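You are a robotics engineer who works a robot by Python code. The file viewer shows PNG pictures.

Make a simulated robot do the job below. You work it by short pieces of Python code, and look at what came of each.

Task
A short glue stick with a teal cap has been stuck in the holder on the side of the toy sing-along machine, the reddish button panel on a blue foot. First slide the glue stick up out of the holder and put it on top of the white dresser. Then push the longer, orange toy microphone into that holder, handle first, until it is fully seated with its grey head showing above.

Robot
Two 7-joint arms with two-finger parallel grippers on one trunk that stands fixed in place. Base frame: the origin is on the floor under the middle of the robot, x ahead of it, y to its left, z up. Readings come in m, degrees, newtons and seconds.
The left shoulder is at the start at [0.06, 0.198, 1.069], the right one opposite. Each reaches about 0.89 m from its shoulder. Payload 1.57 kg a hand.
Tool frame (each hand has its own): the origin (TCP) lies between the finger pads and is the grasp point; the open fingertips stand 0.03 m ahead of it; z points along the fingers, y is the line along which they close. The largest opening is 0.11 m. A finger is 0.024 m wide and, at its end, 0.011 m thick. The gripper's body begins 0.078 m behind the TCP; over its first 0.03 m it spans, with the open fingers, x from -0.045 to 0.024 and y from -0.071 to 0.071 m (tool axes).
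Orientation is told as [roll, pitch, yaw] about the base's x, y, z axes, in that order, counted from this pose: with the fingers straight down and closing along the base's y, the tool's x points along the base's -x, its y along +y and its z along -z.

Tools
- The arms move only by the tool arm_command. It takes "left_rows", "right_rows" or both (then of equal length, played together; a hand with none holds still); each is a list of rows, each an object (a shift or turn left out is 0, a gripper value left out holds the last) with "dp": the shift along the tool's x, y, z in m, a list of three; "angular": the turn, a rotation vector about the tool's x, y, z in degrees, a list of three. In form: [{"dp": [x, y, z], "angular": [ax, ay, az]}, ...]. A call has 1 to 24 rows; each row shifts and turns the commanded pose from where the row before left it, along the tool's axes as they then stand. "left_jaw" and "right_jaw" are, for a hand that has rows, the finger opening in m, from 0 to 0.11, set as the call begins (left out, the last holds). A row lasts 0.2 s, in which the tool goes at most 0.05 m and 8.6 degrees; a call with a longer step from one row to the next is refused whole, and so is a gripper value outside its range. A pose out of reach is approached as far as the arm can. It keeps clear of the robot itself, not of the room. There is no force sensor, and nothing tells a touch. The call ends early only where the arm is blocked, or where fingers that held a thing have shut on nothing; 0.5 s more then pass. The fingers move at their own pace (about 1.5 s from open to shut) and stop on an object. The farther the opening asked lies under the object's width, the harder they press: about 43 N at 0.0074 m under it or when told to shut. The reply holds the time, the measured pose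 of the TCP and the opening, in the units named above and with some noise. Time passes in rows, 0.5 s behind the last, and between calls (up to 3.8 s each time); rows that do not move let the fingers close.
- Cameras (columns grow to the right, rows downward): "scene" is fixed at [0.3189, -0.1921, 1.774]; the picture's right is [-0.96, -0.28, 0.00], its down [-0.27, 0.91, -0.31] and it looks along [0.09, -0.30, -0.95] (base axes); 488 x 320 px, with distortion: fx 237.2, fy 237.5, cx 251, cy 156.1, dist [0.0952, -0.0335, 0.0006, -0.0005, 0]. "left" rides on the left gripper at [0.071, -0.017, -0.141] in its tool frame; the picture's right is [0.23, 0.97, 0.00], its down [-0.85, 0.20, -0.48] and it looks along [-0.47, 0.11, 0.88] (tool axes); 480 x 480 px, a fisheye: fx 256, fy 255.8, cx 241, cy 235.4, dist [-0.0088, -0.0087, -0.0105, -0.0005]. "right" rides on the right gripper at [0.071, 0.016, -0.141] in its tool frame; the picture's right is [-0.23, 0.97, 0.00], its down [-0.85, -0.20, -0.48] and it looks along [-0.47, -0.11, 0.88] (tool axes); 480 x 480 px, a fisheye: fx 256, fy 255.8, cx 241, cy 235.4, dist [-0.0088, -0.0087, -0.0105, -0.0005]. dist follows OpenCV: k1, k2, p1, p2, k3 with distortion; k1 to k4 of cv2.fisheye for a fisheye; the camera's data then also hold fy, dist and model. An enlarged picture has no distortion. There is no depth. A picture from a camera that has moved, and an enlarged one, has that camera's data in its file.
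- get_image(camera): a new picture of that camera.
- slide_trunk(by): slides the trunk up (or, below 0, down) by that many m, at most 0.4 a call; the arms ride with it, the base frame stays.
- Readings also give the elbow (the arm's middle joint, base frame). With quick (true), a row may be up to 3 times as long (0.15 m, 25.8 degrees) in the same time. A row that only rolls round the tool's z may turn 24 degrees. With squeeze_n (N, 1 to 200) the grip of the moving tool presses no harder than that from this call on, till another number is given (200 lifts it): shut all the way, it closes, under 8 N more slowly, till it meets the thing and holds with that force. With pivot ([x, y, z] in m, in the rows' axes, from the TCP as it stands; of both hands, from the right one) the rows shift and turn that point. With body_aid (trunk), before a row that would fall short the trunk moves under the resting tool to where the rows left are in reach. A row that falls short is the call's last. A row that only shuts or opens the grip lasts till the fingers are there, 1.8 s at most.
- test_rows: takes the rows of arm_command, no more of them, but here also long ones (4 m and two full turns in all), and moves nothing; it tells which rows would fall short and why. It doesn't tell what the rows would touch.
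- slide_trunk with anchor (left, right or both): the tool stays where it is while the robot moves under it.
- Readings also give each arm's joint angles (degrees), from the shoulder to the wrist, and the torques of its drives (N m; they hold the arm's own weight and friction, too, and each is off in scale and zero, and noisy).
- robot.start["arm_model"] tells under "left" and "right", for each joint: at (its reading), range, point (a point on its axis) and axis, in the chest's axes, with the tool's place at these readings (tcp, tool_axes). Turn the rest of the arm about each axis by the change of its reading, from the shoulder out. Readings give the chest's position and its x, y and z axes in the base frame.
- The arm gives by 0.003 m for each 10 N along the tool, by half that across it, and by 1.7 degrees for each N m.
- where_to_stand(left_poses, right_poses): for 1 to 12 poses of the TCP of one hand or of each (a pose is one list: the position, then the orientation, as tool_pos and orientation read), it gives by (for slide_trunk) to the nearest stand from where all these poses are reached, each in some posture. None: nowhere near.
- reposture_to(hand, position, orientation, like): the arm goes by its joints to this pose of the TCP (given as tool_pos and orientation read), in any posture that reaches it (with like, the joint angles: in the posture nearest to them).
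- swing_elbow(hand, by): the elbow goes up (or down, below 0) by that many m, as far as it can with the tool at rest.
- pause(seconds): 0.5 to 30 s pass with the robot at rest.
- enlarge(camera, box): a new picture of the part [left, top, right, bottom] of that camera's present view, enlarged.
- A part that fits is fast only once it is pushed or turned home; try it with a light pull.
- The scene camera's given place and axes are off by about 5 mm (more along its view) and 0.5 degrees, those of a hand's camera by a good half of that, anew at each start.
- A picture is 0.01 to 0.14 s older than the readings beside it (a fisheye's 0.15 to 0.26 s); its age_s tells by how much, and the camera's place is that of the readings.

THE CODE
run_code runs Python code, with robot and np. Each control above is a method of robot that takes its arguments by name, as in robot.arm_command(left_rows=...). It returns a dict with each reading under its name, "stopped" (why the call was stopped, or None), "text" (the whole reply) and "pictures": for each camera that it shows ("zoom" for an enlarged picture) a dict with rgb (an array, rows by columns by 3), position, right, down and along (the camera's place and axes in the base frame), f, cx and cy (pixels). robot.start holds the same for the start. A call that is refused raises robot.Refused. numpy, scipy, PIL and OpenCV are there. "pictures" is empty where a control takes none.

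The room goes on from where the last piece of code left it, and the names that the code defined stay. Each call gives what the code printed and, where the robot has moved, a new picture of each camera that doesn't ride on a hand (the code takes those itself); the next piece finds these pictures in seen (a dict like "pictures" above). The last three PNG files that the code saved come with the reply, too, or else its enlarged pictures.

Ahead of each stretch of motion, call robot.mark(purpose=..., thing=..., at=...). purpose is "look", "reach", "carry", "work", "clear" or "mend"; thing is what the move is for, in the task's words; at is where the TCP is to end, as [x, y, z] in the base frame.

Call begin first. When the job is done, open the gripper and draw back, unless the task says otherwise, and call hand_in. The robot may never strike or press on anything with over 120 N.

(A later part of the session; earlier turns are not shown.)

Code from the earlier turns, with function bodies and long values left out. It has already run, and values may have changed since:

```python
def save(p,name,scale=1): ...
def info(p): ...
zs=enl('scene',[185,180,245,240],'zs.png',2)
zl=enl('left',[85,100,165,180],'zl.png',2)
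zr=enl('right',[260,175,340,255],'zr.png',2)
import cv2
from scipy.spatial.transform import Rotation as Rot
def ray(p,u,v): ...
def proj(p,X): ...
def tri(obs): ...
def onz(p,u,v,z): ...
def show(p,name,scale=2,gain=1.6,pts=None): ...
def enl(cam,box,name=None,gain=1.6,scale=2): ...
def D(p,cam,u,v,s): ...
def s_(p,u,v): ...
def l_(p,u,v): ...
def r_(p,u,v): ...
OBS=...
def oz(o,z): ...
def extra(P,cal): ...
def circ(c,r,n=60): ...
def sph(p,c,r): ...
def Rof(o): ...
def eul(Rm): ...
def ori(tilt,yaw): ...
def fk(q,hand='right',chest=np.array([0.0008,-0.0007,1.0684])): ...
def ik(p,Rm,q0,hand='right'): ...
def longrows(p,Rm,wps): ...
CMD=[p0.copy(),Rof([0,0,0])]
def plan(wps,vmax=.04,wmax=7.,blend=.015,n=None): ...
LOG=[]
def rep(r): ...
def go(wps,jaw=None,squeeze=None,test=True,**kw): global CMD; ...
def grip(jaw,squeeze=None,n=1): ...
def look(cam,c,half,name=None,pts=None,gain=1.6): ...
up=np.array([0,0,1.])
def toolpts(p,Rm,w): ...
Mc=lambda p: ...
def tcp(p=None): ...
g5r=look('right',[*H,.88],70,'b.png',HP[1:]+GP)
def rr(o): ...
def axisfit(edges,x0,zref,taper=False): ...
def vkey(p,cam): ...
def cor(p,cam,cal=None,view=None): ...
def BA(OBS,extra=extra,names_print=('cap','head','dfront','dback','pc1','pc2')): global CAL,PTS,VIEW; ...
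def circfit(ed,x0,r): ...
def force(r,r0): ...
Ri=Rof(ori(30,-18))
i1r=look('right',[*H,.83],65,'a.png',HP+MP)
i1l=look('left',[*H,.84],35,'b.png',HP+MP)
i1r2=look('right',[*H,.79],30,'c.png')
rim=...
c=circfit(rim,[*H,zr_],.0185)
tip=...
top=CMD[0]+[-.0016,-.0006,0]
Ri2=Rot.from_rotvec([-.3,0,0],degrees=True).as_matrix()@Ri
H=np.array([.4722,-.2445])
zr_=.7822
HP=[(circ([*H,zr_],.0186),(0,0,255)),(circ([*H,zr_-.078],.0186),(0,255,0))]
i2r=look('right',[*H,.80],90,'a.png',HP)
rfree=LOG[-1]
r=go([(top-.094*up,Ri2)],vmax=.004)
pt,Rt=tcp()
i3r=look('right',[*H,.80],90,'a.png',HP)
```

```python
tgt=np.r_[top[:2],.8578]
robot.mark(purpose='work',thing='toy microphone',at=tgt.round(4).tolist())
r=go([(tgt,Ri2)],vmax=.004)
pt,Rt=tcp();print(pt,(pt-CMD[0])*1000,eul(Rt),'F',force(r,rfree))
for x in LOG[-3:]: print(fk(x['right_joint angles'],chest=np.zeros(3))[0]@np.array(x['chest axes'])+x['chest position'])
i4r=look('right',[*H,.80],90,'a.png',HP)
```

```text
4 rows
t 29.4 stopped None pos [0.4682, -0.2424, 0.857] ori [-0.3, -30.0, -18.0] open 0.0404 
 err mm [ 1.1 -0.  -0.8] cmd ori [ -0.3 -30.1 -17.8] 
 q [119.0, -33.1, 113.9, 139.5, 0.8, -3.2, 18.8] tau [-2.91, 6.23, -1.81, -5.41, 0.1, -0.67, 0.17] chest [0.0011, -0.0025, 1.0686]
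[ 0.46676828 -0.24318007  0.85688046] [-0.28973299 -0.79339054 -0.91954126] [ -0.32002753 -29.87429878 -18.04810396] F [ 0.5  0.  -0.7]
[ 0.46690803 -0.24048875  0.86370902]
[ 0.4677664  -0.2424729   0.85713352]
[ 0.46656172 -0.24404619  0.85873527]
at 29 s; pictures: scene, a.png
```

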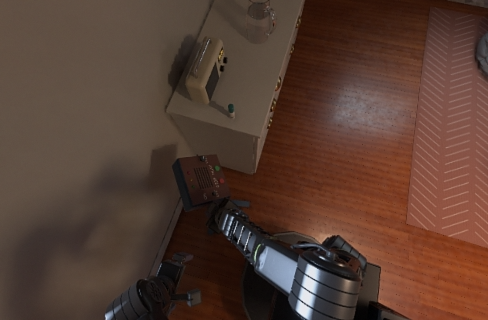

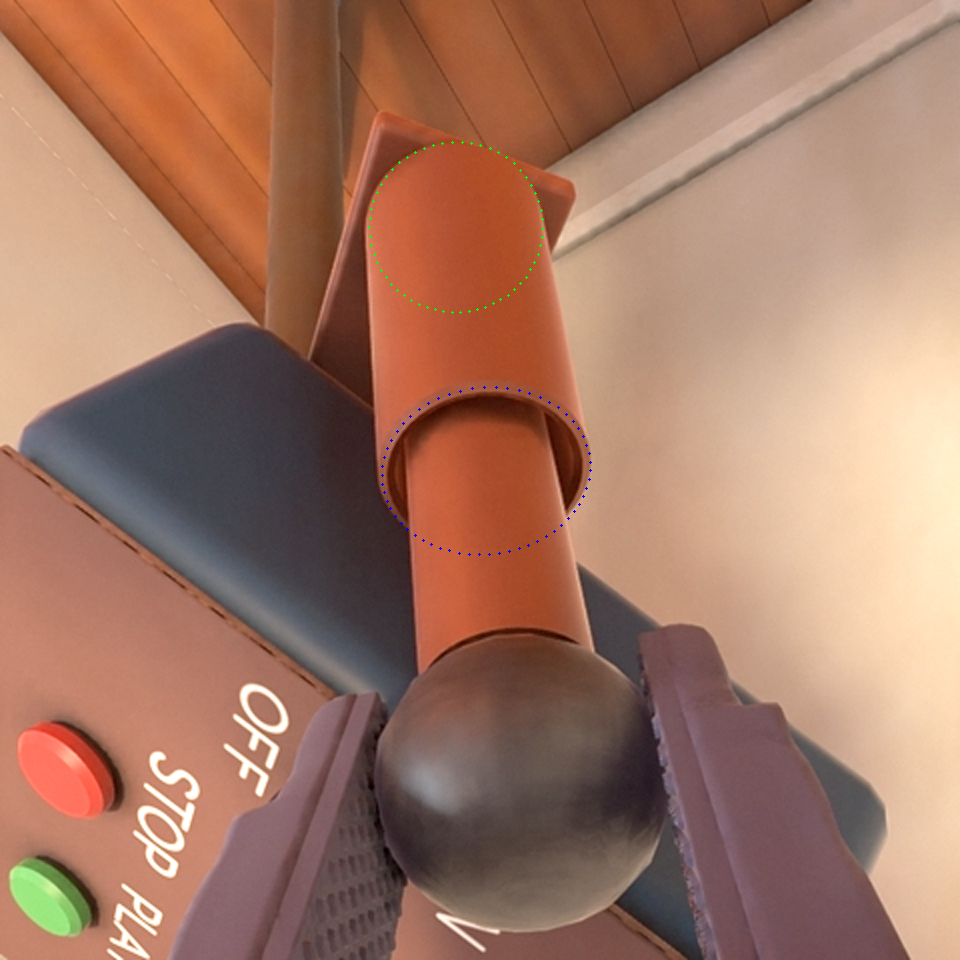

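```python
tgt=np.r_[top[:2],.8594]
robot.mark(purpose='work',thing='toy microphone',at=tgt.round(4).tolist())
r=go([(tgt,Ri2)],n=2)
pt,Rt=tcp();print(pt,(pt-CMD[0])*1000,eul(Rt),'F',force(r,rfree))
for x in LOG[-4:]: print(fk(x['right_joint angles'],chest=np.zeros(3))[0]@np.array(x['chest axes'])+x['chest position'])
i5r=look('right',[*H,.80],90,'a.png',HP)
# rim and neck in one common camera frame
def common(p,ref):
    s=ref['f']/p['f'];A=np.array([[s,0,ref['cx']-s*p['cx']],[0,s,ref['cy']-s*p['cy']]])
    return cv2.warpAffine(np.asarray(p['rgb']).astype(np.uint8),A,(480,480),flags=cv2.INTER_CUBIC)
im=np.concatenate([common(p,i3r)[40:480,175:315] for p in (i2r,i3r,i4r,i5r)],1)
show({'rgb':im},'b.png',3)
```

```text
2 rows
t 30.1 stopped None pos [0.4682, -0.2431, 0.8595] ori [-0.3, -30.0, -18.0] open 0.0404 
 err mm [ 1.1 -0.7  0.1] cmd ori [ -0.3 -30.1 -17.8] 
 q [118.3, -32.8, 113.3, 139.6, 0.7, -2.9, 18.7] tau [-2.42, 6.15, -1.75, -5.34, 0.09, -0.72, 0.19] chest [0.0011, -0.0025, 1.0688]
[ 0.46644123 -0.24233258  0.85885835] [-0.61678069  0.0540994  -0.54165323] [ -0.28228122 -29.91231942 -17.96288995] F [-1.3  0.5  2.3]
[ 0.46690803 -0.24048875  0.86370902]
[ 0.4677664  -0.2424729   0.85713352]
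[ 0.46656172 -0.24404619  0.85873527]
[ 0.46629305 -0.24355756  0.86108998]
at 30 s; pictures: scene, a.png, b.png
```

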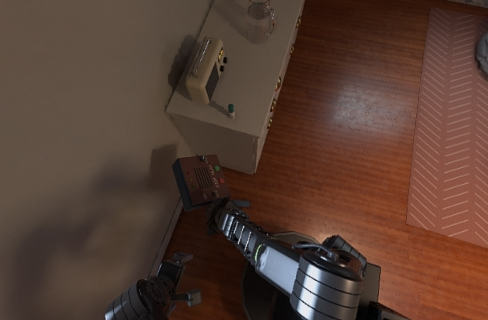

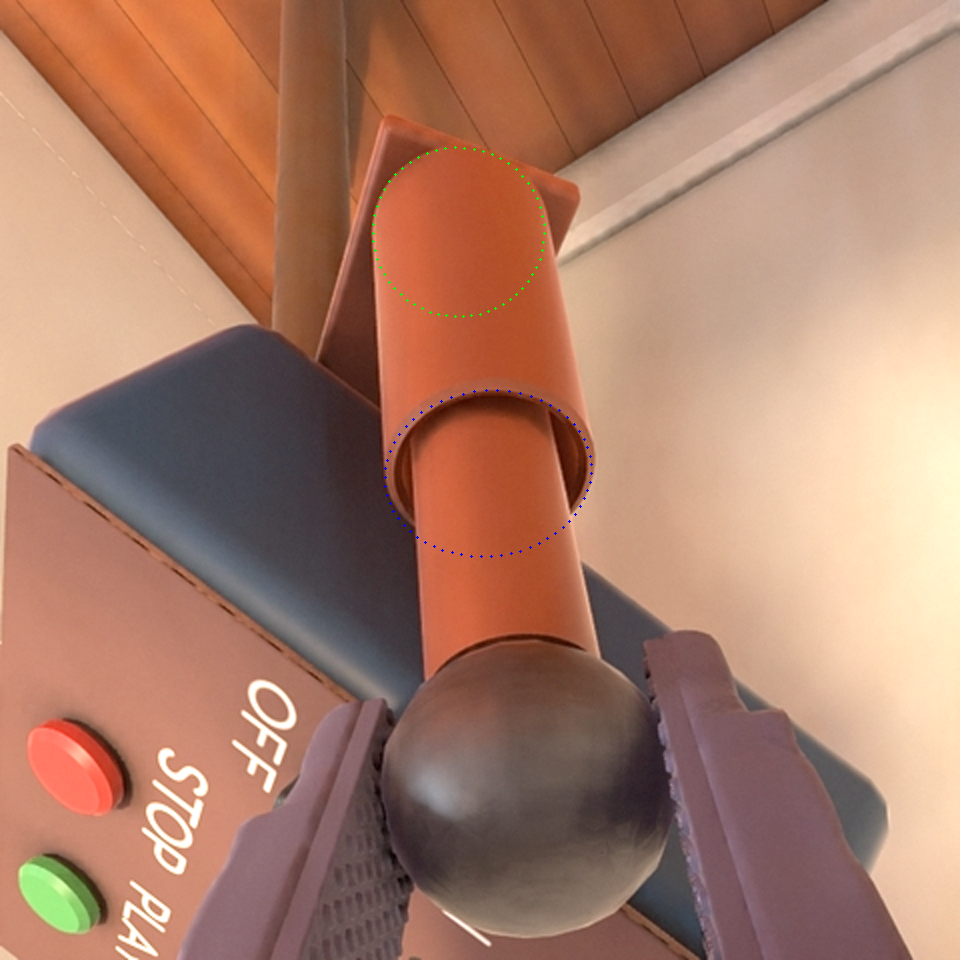

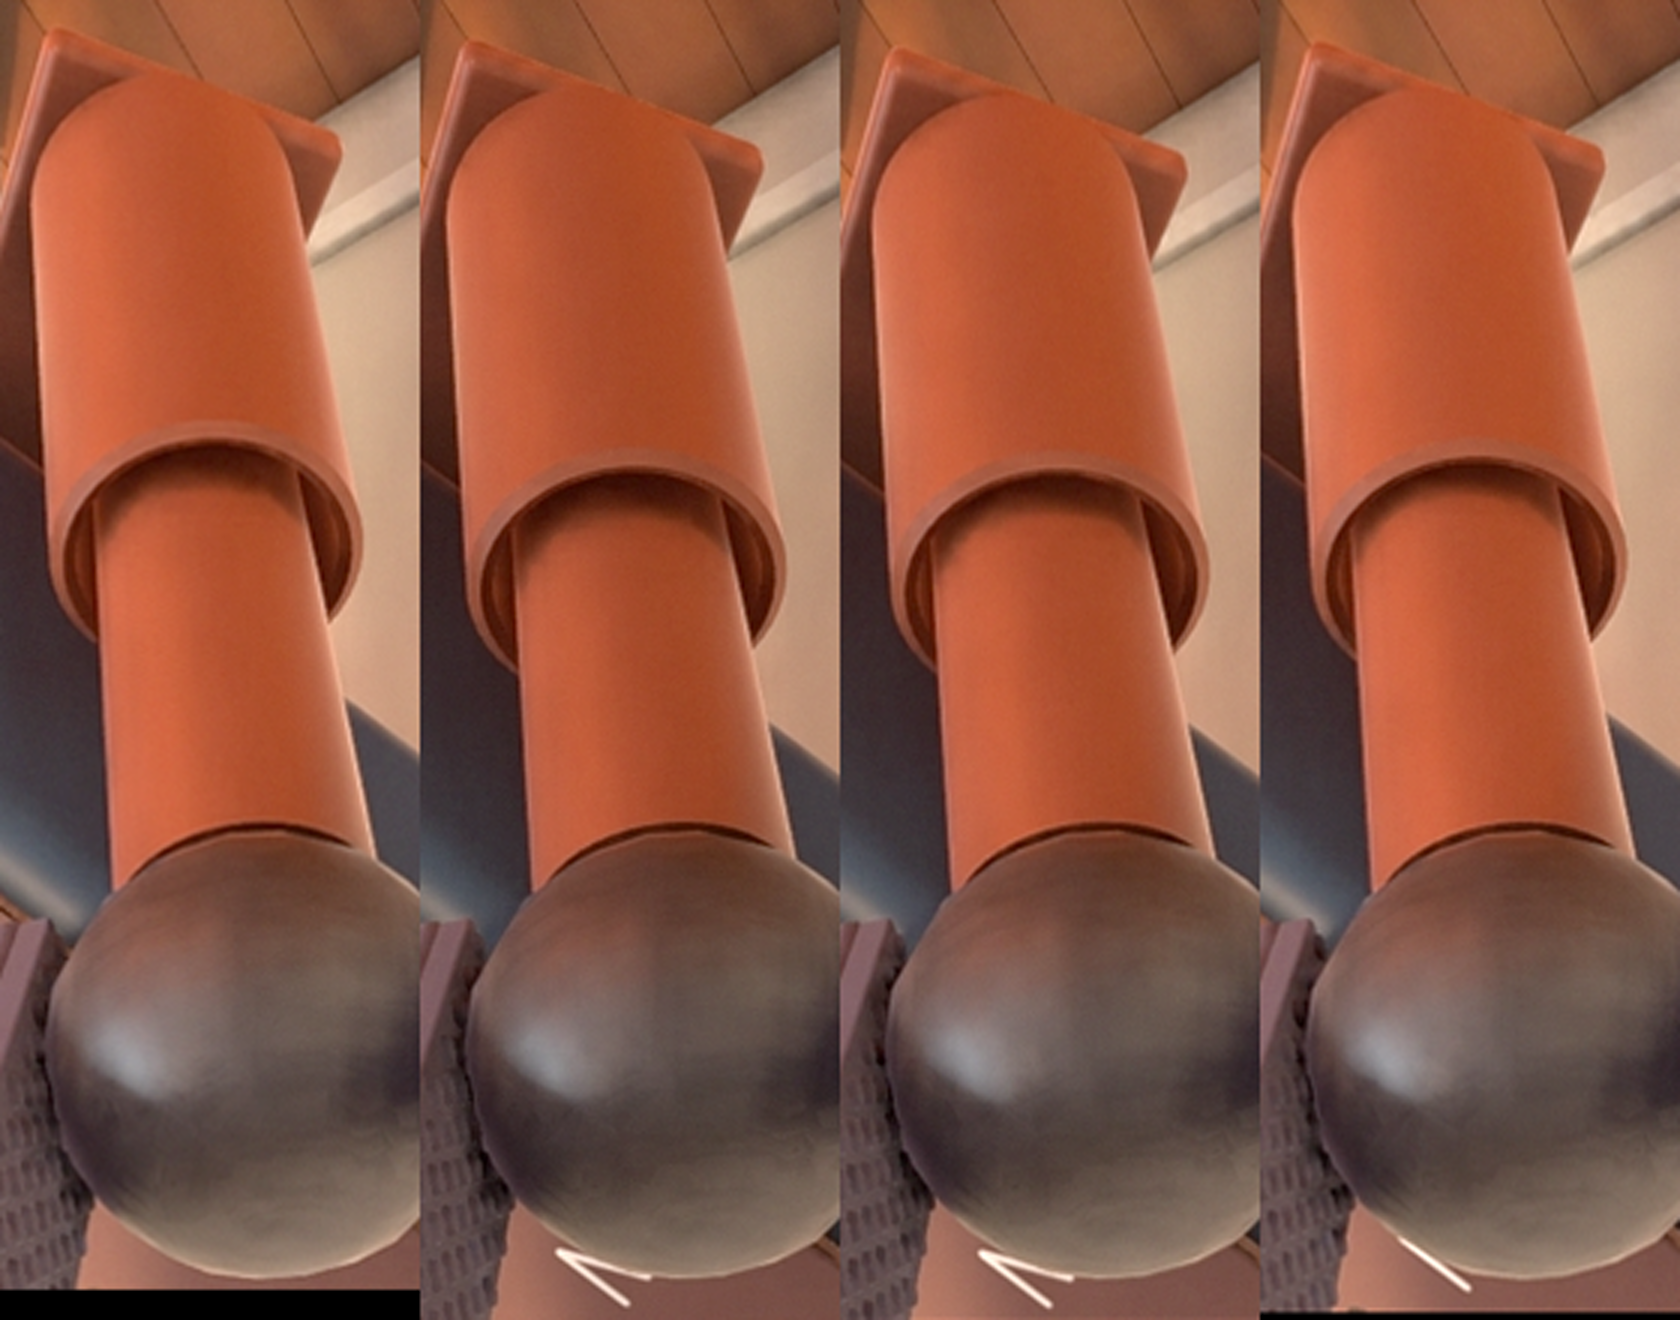

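```python
q=cor(g5r,'right')
crop=dict(q);crop['rgb']=np.asarray(q['rgb'])[90:210,176:296];crop['cx']=q['cx']-176;crop['cy']=q['cy']-90
show(crop,'a.png',8,3.5)
show(crop,'b.png',8,3.5,[(circ([*H,zr_],.0186,300),(0,0,255)),(circ([*H,zr_-.003],.015,300),(0,255,255)),(circ([*H,zr_-.072],.015,300),(0,255,0)),(circ([*H,zr_-.078],.015,300),(255,255,0))])
```

```text
at 30 s; pictures: a.png, b.png
```

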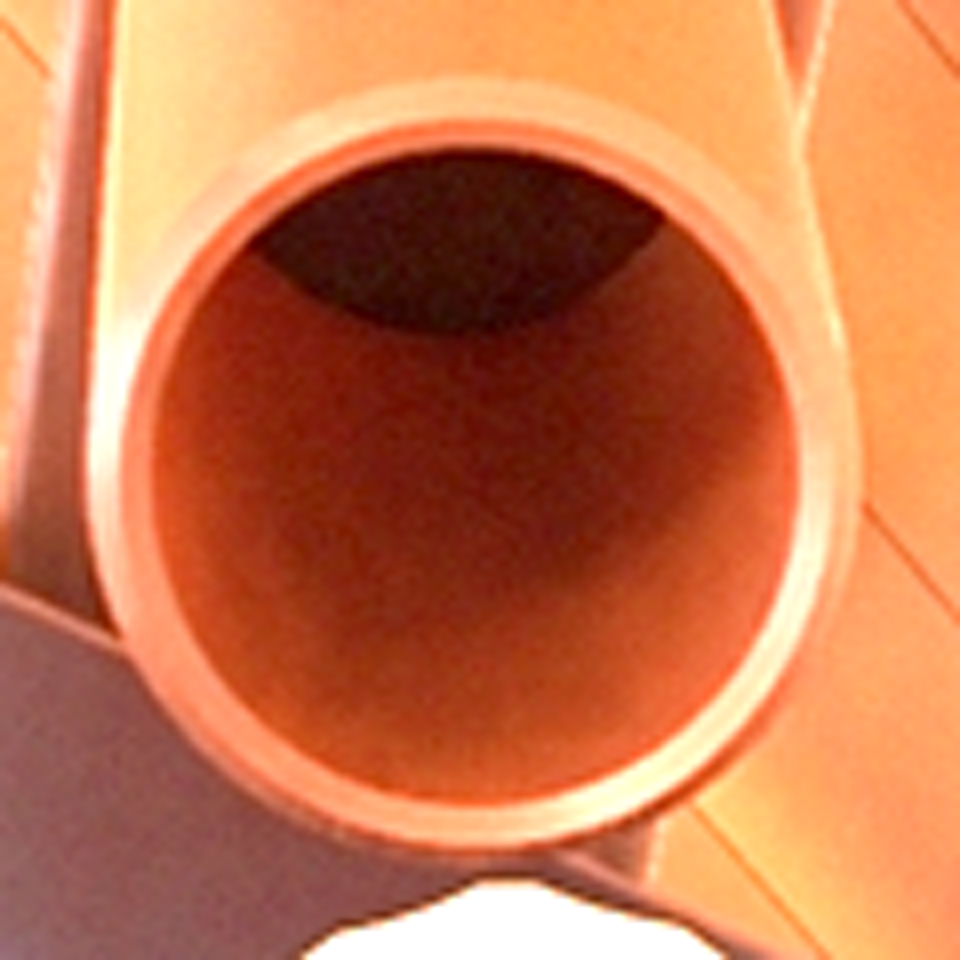

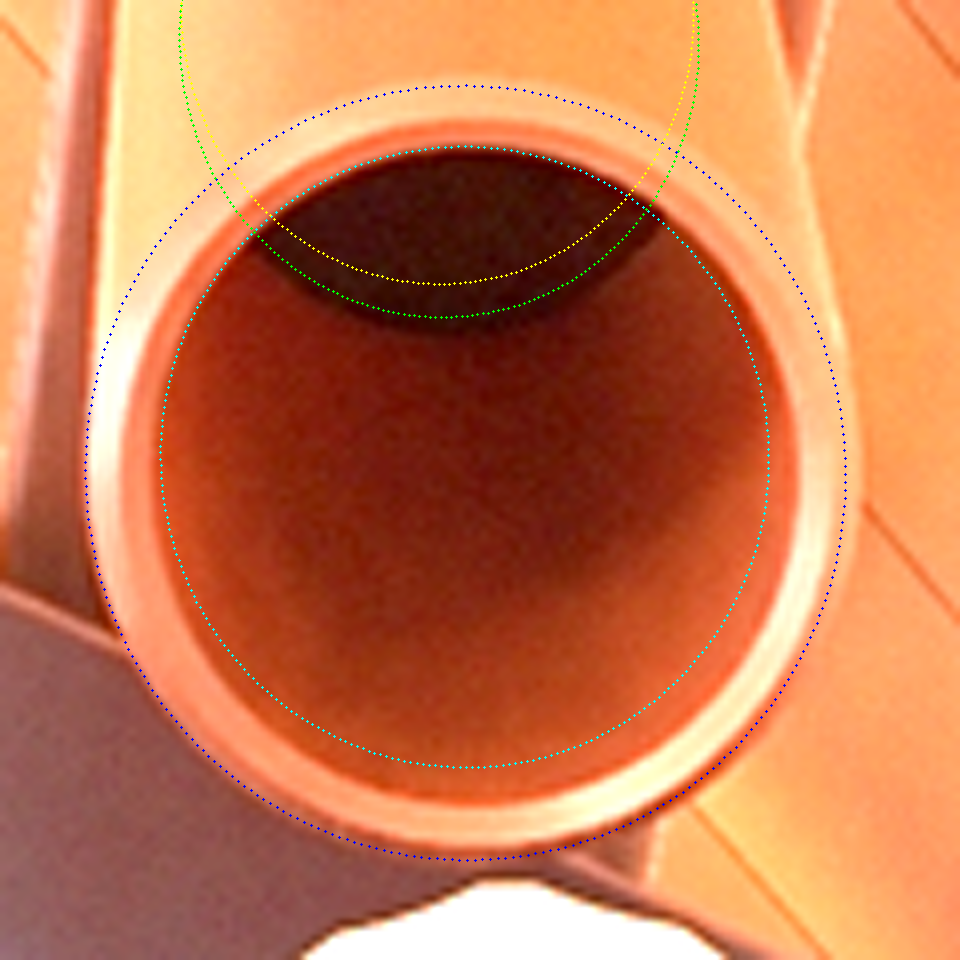

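```python
def T(*os): return tri([(cor(o[0],o[1]),o[2],o[3]) for o in os])
sw,e=T(s_(zs,716,213),l_(zl,60,580),r_(zr,201,834));print(sw,e)
A_,B_,C_=PTS['A'],PTS['B'],PTS['C'];e1=(C_-A_)/np.linalg.norm(C_-A_);e2=(B_-A_)/np.linalg.norm(B_-A_);nn=np.cross(e2,e1);print(nn,(sw-A_)@nn,(sw-A_)@e2)
g=np.linspace(-.0055,.0055,5);SW=np.array([sw+a*e1+b*e2-c*nn for a in g for b in g for c in np.linspace(0,.015,5)])
pt=np.r_[.4668,-.2428,.853]
loc=(SW-pt)@Ri2;print('switch in tool',loc.min(0).round(4),loc.max(0).round(4))
for w in (.0404,.05,.054,.06):
    def dbox(lo,hi,P): return np.linalg.norm(np.maximum(0,np.maximum(np.array(lo)-P,P-np.array(hi))),axis=1).min()
    edge=(np.linspace(A_,C_,100)-pt)@Ri2
    print(w,[round(min(dbox([-.012,-w/2-.011,-.07],[.012,-w/2,.03],P),dbox([-.016,-w/2-.02,-.07],[.016,-w/2,.012],P),dbox([-.012,w/2,-.07],[.012,w/2+.02,.03],P)),4) for P in (loc,edge)])
s1=look('scene',sw,20,'a.png',[(SW[::5],(0,255,0))]);l1=look('left',sw,25,'b.png',[(SW[::5],(0,255,0))])
```

```text
[ 0.4919 -0.3043  0.8239] [0.0008, 0.0005, 0.0004]
[-0.46610624 -0.36328974  0.80669591] 0.013262163125651568 0.02416190848511413
switch in tool [-0.0301 -0.0573  0.043 ] [-0.0129 -0.0365  0.0637]
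0.0404 [np.float64(0.0209), np.float64(0.0139)]
0.05 [np.float64(0.0183), np.float64(0.0148)]
0.054 [np.float64(0.0176), np.float64(0.0155)]
0.06 [np.float64(0.0168), np.float64(0.0166)]
at 30 s; pictures: a.png, b.png
```

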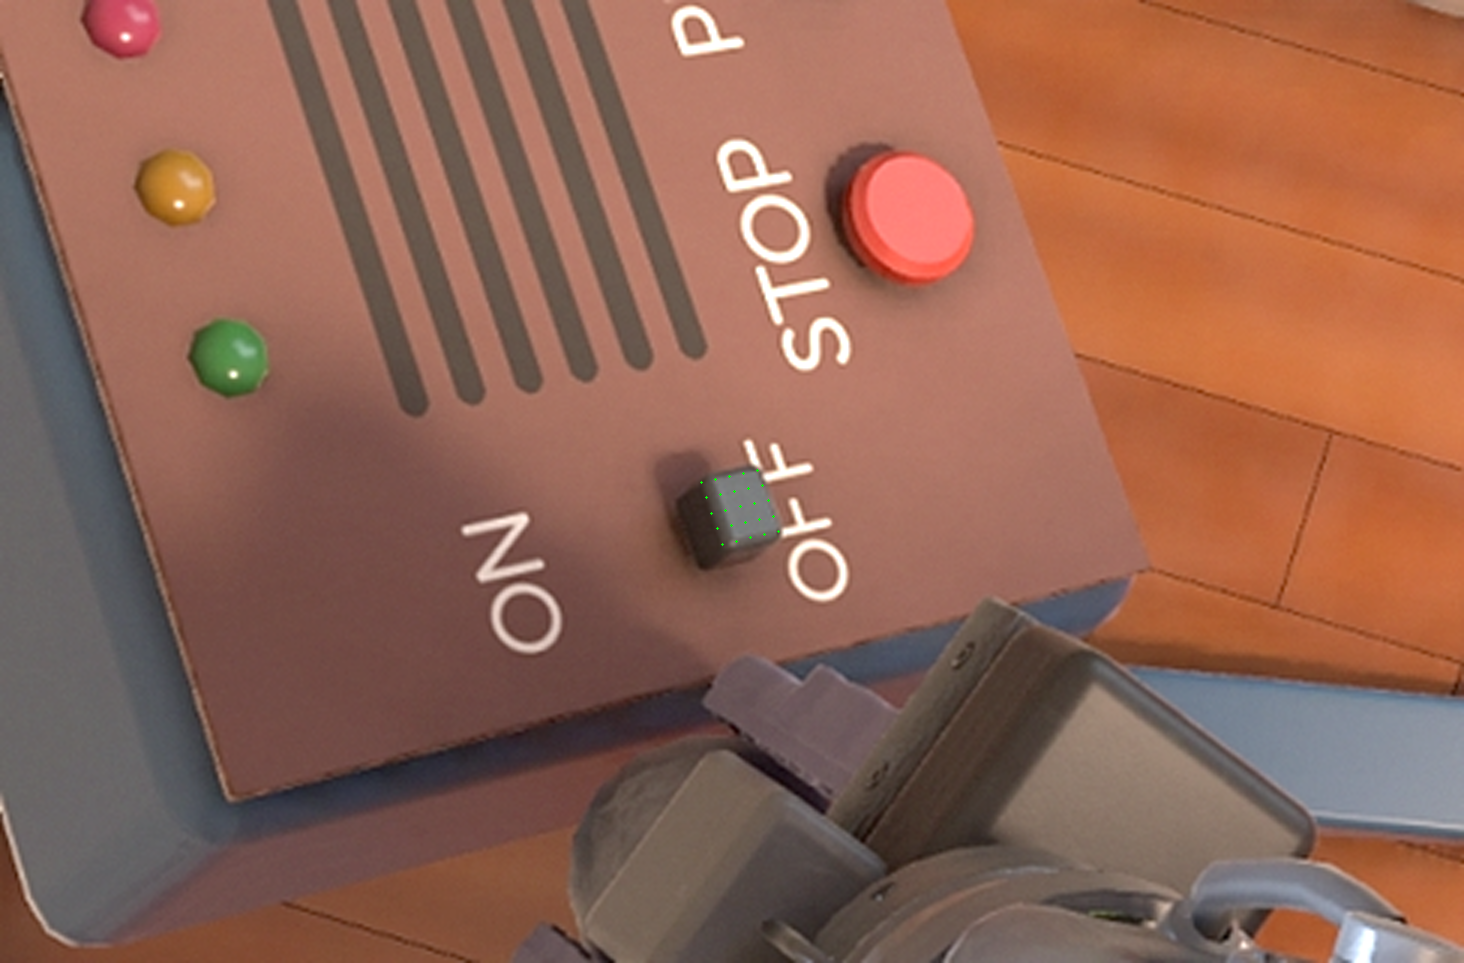

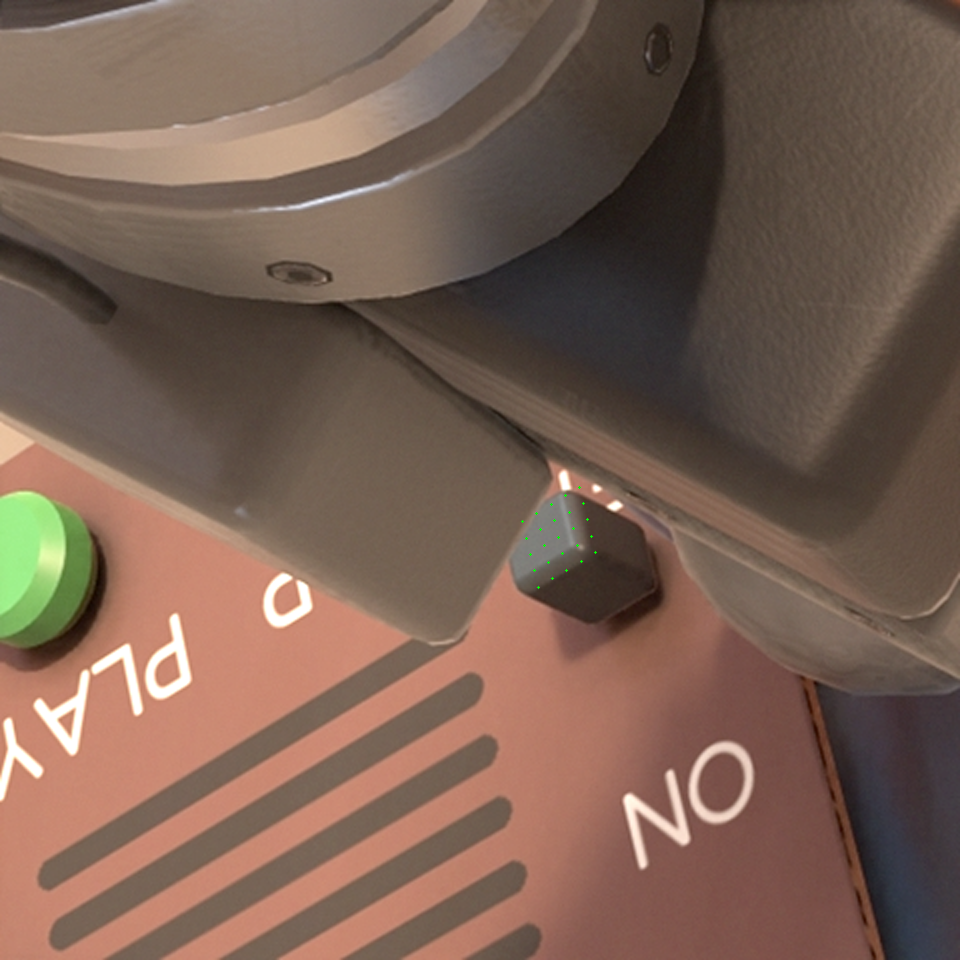

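```python
tgt=np.r_[top[:2],.8525]
robot.mark(purpose='work',thing='toy microphone',at=tgt.round(4).tolist())
r=go([(tgt,Ri2)],n=3)
F=force(r,rfree);print('F',F)
i6r=look('right',[*H,.80],90)
assert F[2]>5 and r['right_tool_pos'][2]<.8585
end=tgt-.07*Ri2[:,2]+[-.01,-.02,.09]
robot.mark(purpose='clear',thing='toy microphone',at=end.round(4).tolist())
r=grip(.06)
r=go([(tgt-.07*Ri2[:,2],Ri2),(end,Rof(ori(22,-18)))],vmax=.03)
hs=np.r_[H,zr_-.0715+.1385]
for cam,n,half in(('right','a.png',50),('left','b.png',40),('scene','c.png',50)):
    f=robot.get_image(camera=cam)['pictures'][cam]
    globals()['fin_'+cam]=look(cam,[*H,.80],half,n,HP+[(sph(cor(f,cam),hs,.0215),(255,255,0))])
```

```text
3 rows
t 30.8 stopped None pos [0.4682, -0.2441, 0.8568] ori [-0.4, -30.2, -17.9] open 0.0404 
 err mm [ 1.1 -1.7  4.3] cmd ori [ -0.3 -30.1 -17.8] 
 q [119.6, -33.5, 114.4, 139.4, 0.8, -3.7, 18.9] tau [-1.12, 4.57, -0.15, -2.26, 0.1, 0.28, 0.22] chest [0.0005, -0.0003, 1.0678]
F [-3.9 -0.4 16.1]
t 32.1 stopped None pos [0.4674, -0.2427, 0.8536] ori [-0.4, -30.2, -17.9] open 0.0606 
 err mm [ 0.3 -0.3  1.1] cmd ori [ -0.3 -30.1 -17.8] 
 q [120.2, -33.9, 115.1, 139.7, 0.9, -4.5, 19.0] tau [-3.1, 7.33, -1.99, -4.76, 0.04, -0.69, 0.14] chest [0.0022, -0.0004, 1.0684]
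8 rows
t 34.0 stopped None pos [0.4237, -0.2532, 1.0044] ori [0.4, -22.2, -17.9] open 0.0606 
 err mm [-0.1 -1.9  1.3] cmd ori [  0. -22. -18.] 
 q [66.0, -27.5, 60.6, 133.7, 0.2, 35.9, 10.7] tau [-0.95, -1.95, -0.47, -7.63, -0.05, -0.48, 0.23] chest [0.0019, -0.0005, 1.0685]
at 34 s; pictures: scene, a.png, b.png, c.png
```

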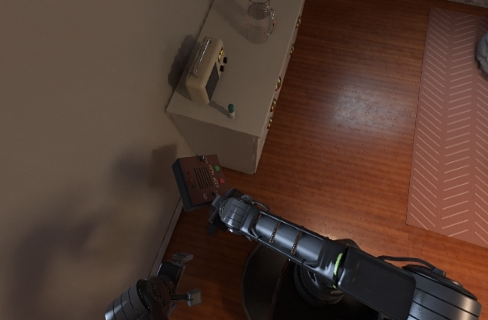

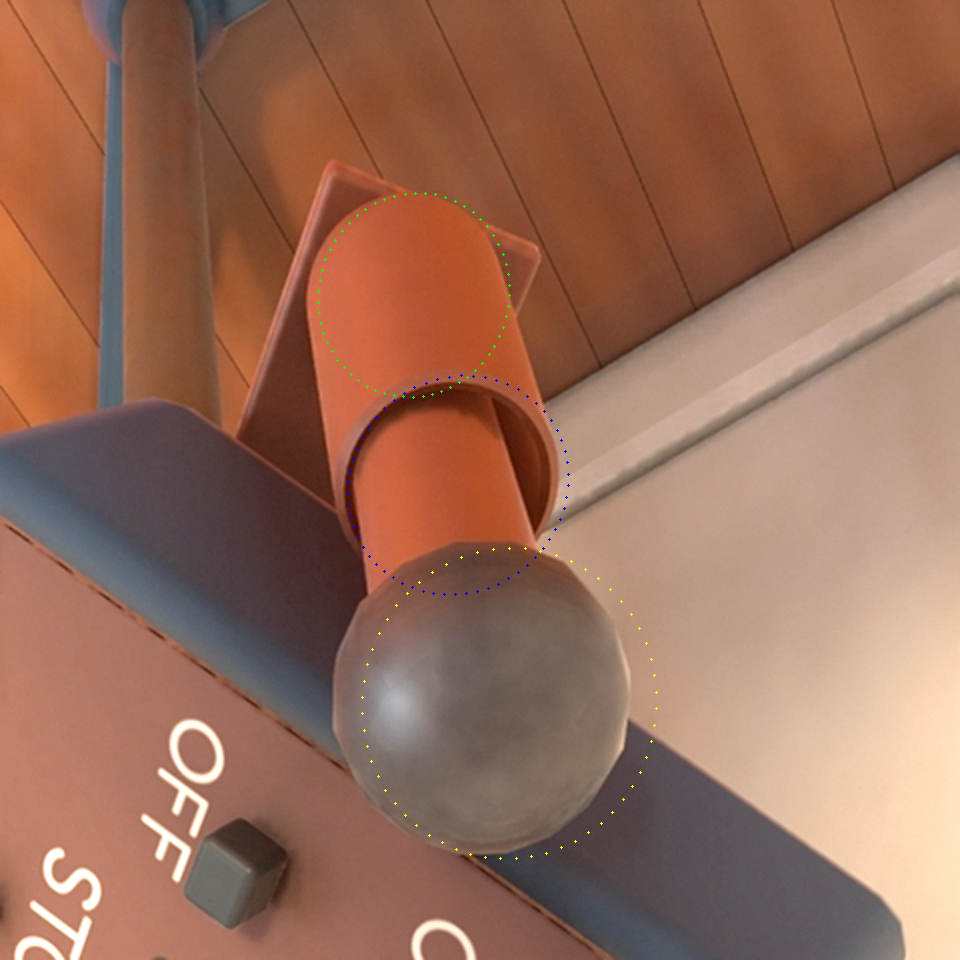

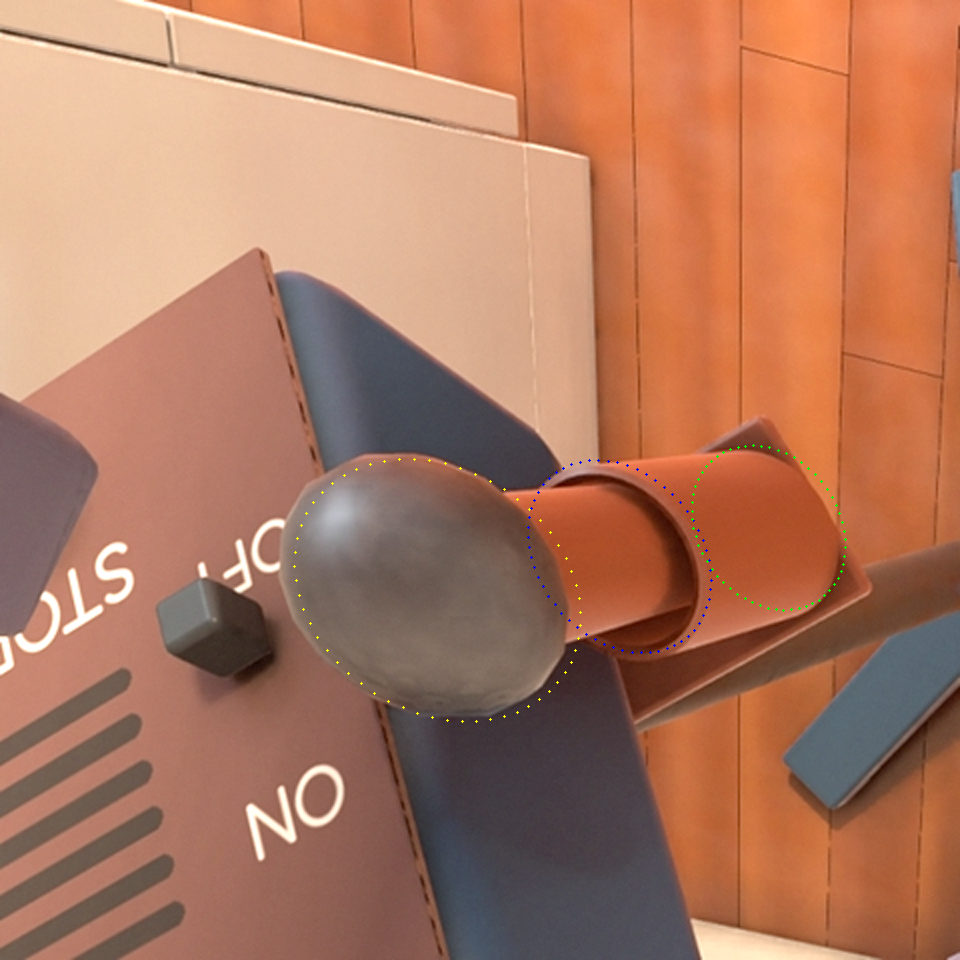

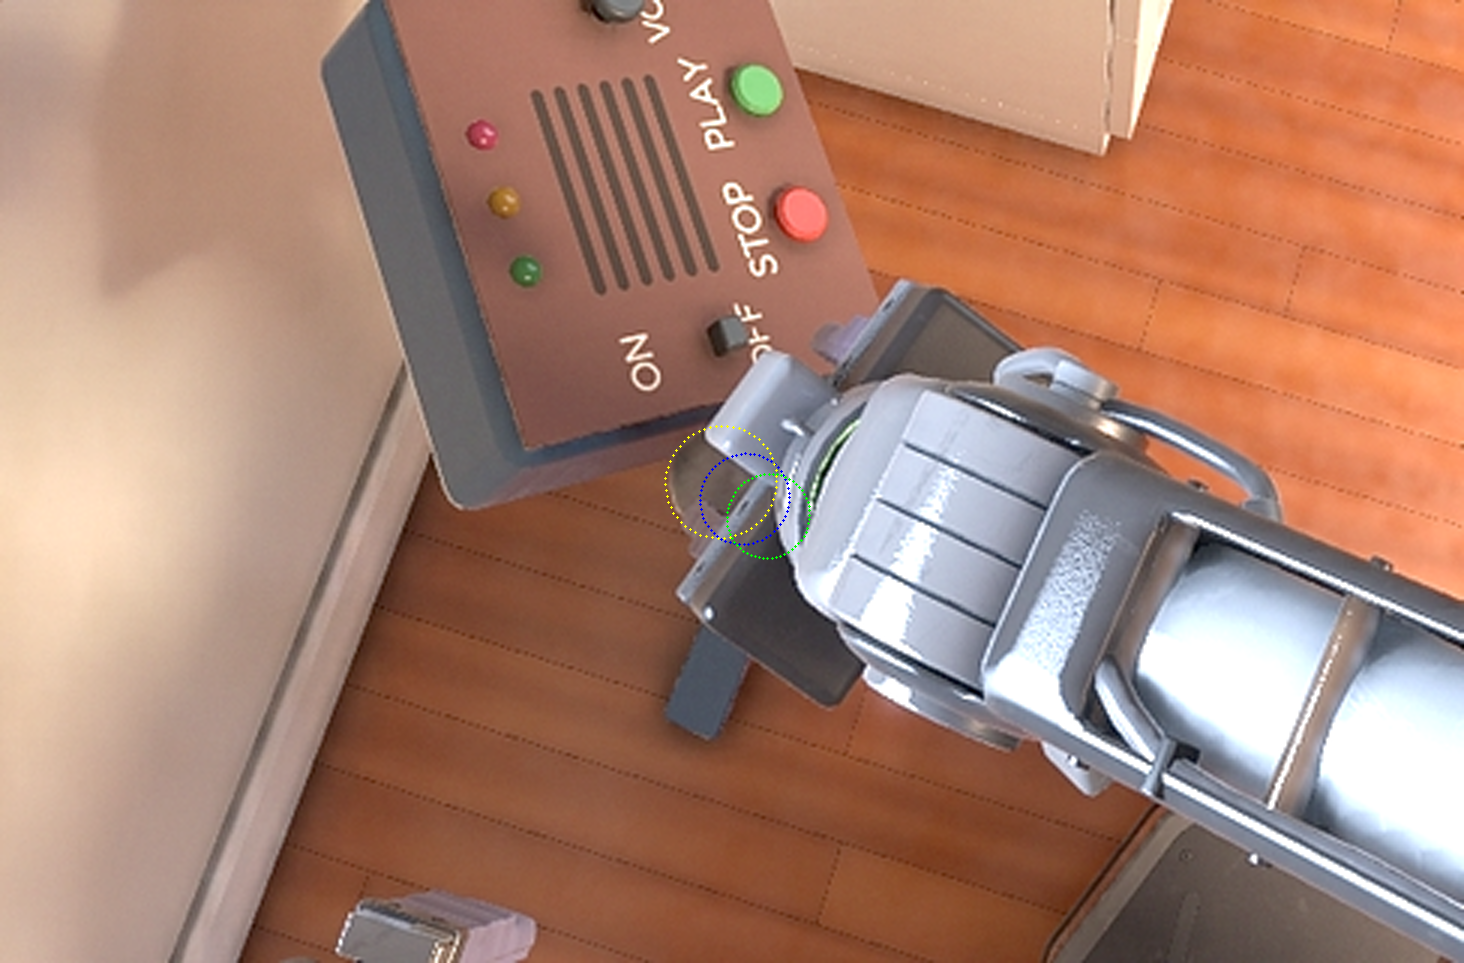

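```python
h,e=T(r_(fin_right,481,698),l_(fin_left,425,585));pc,e2_=T(r_(fin_right,332,167),l_(fin_left,763,418))
print('head',h,e,'plate',pc,e2_,'tip above plate',h[2]-.1385-pc[2],'depth',pc[2]+.0788-(h[2]-.1385))
enl('scene',[150,0,320,160],'a.png',scale=3);enl('scene',[160,145,260,240],'b.png',scale=3);None
```

```text
head [ 0.4716 -0.2485  0.8458] [0.0009, 0.0009] plate [ 0.4472 -0.2475  0.6984] [0.0012, 0.0012] tip above plate 0.008900000000000019 depth 0.06989999999999996
at 34 s; pictures: a.png, b.png
```

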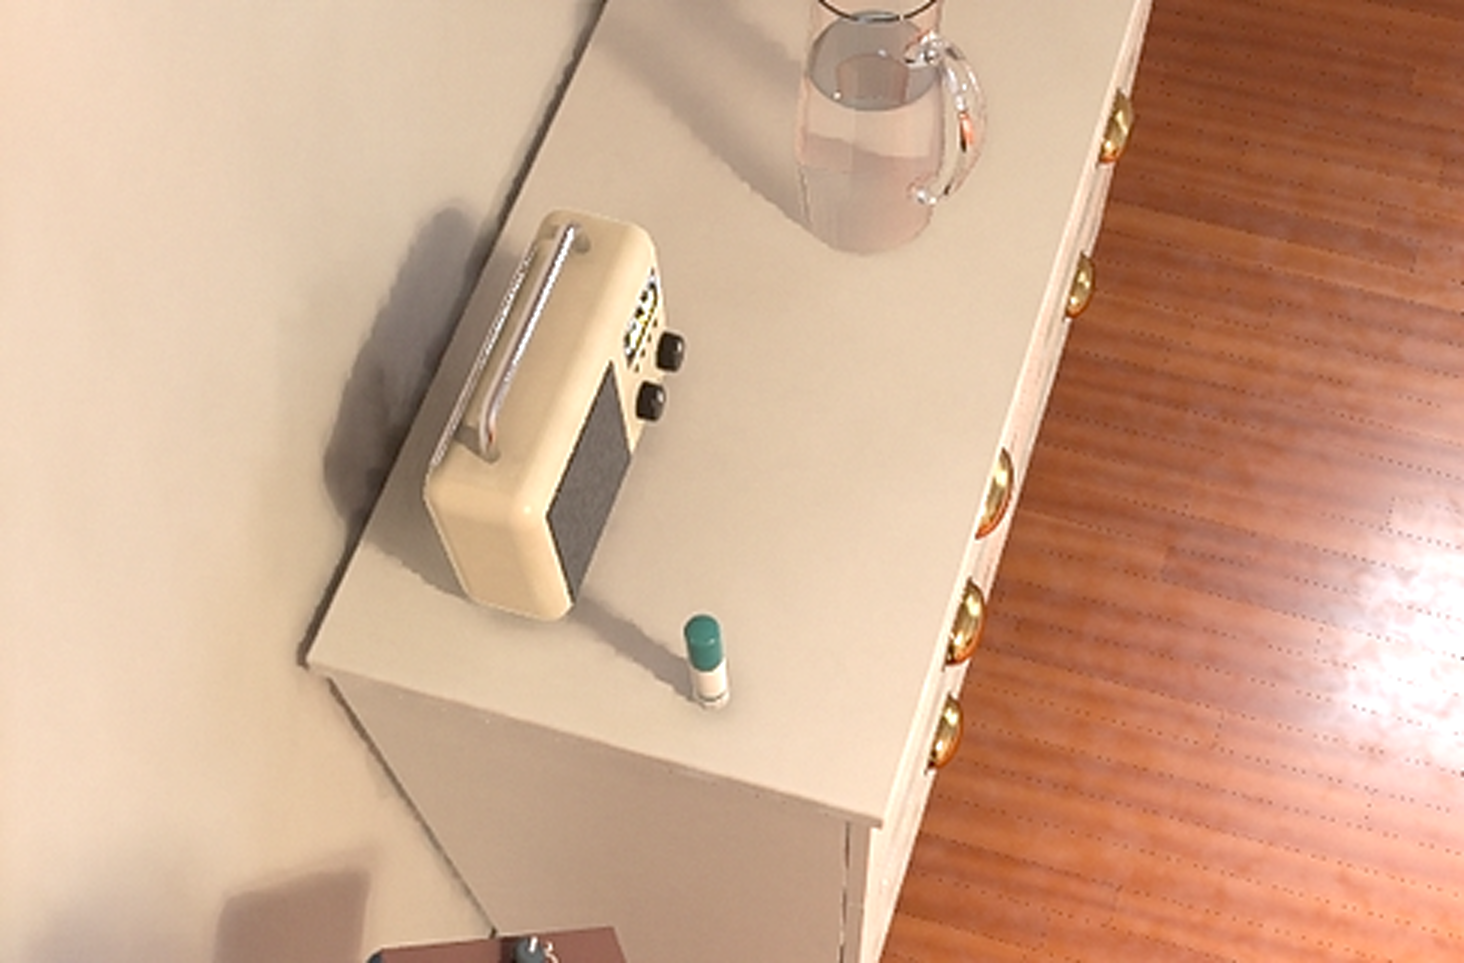

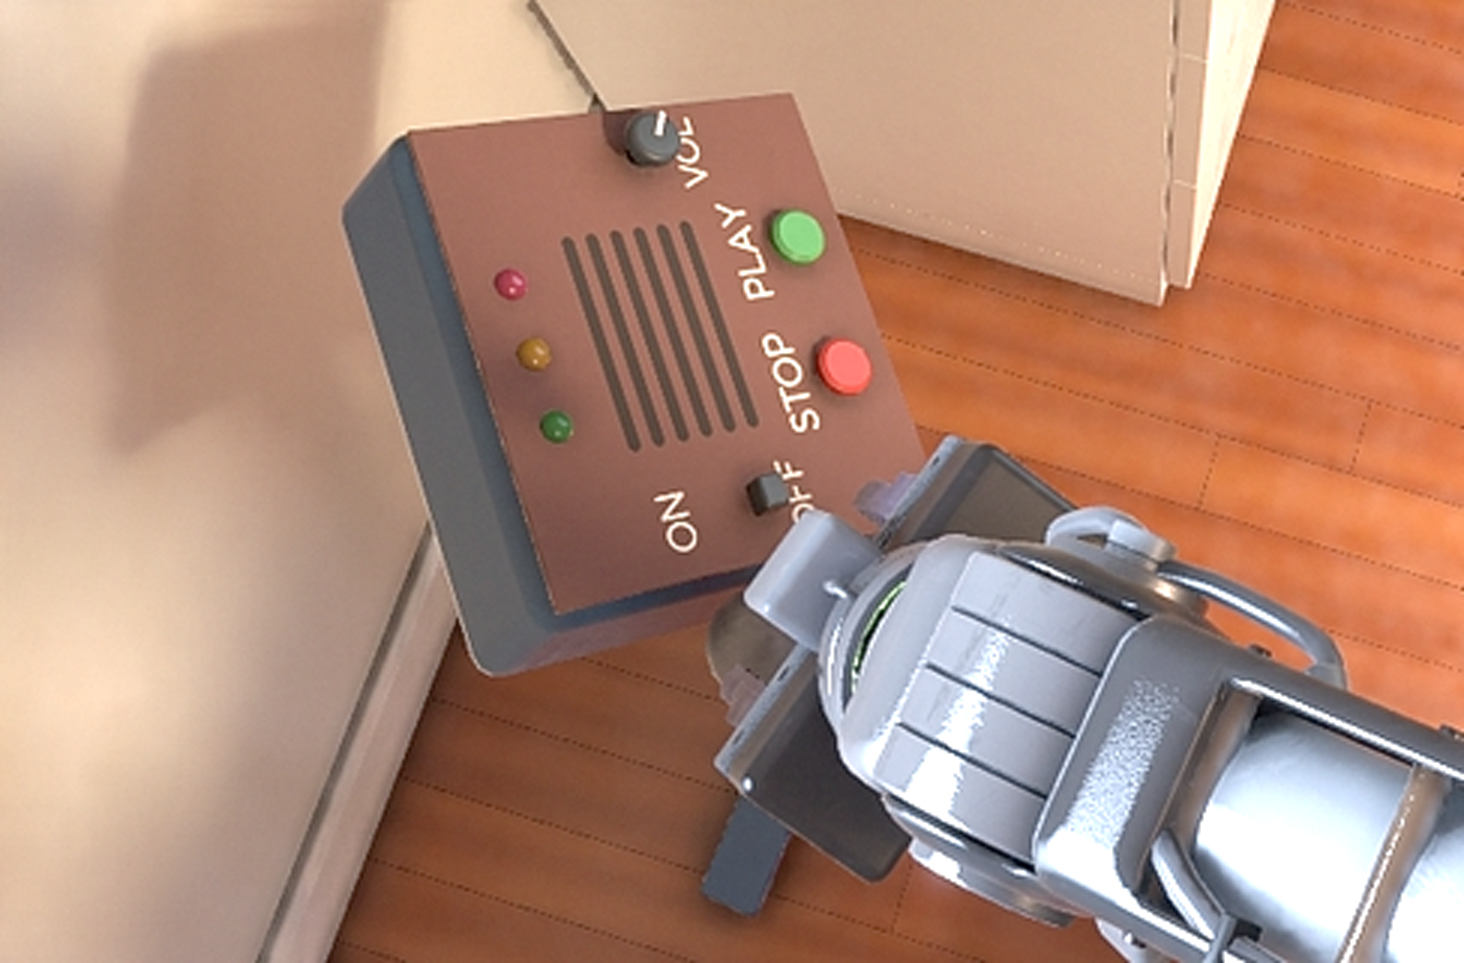

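Request:
hand_in()

```text
Handed in.
```

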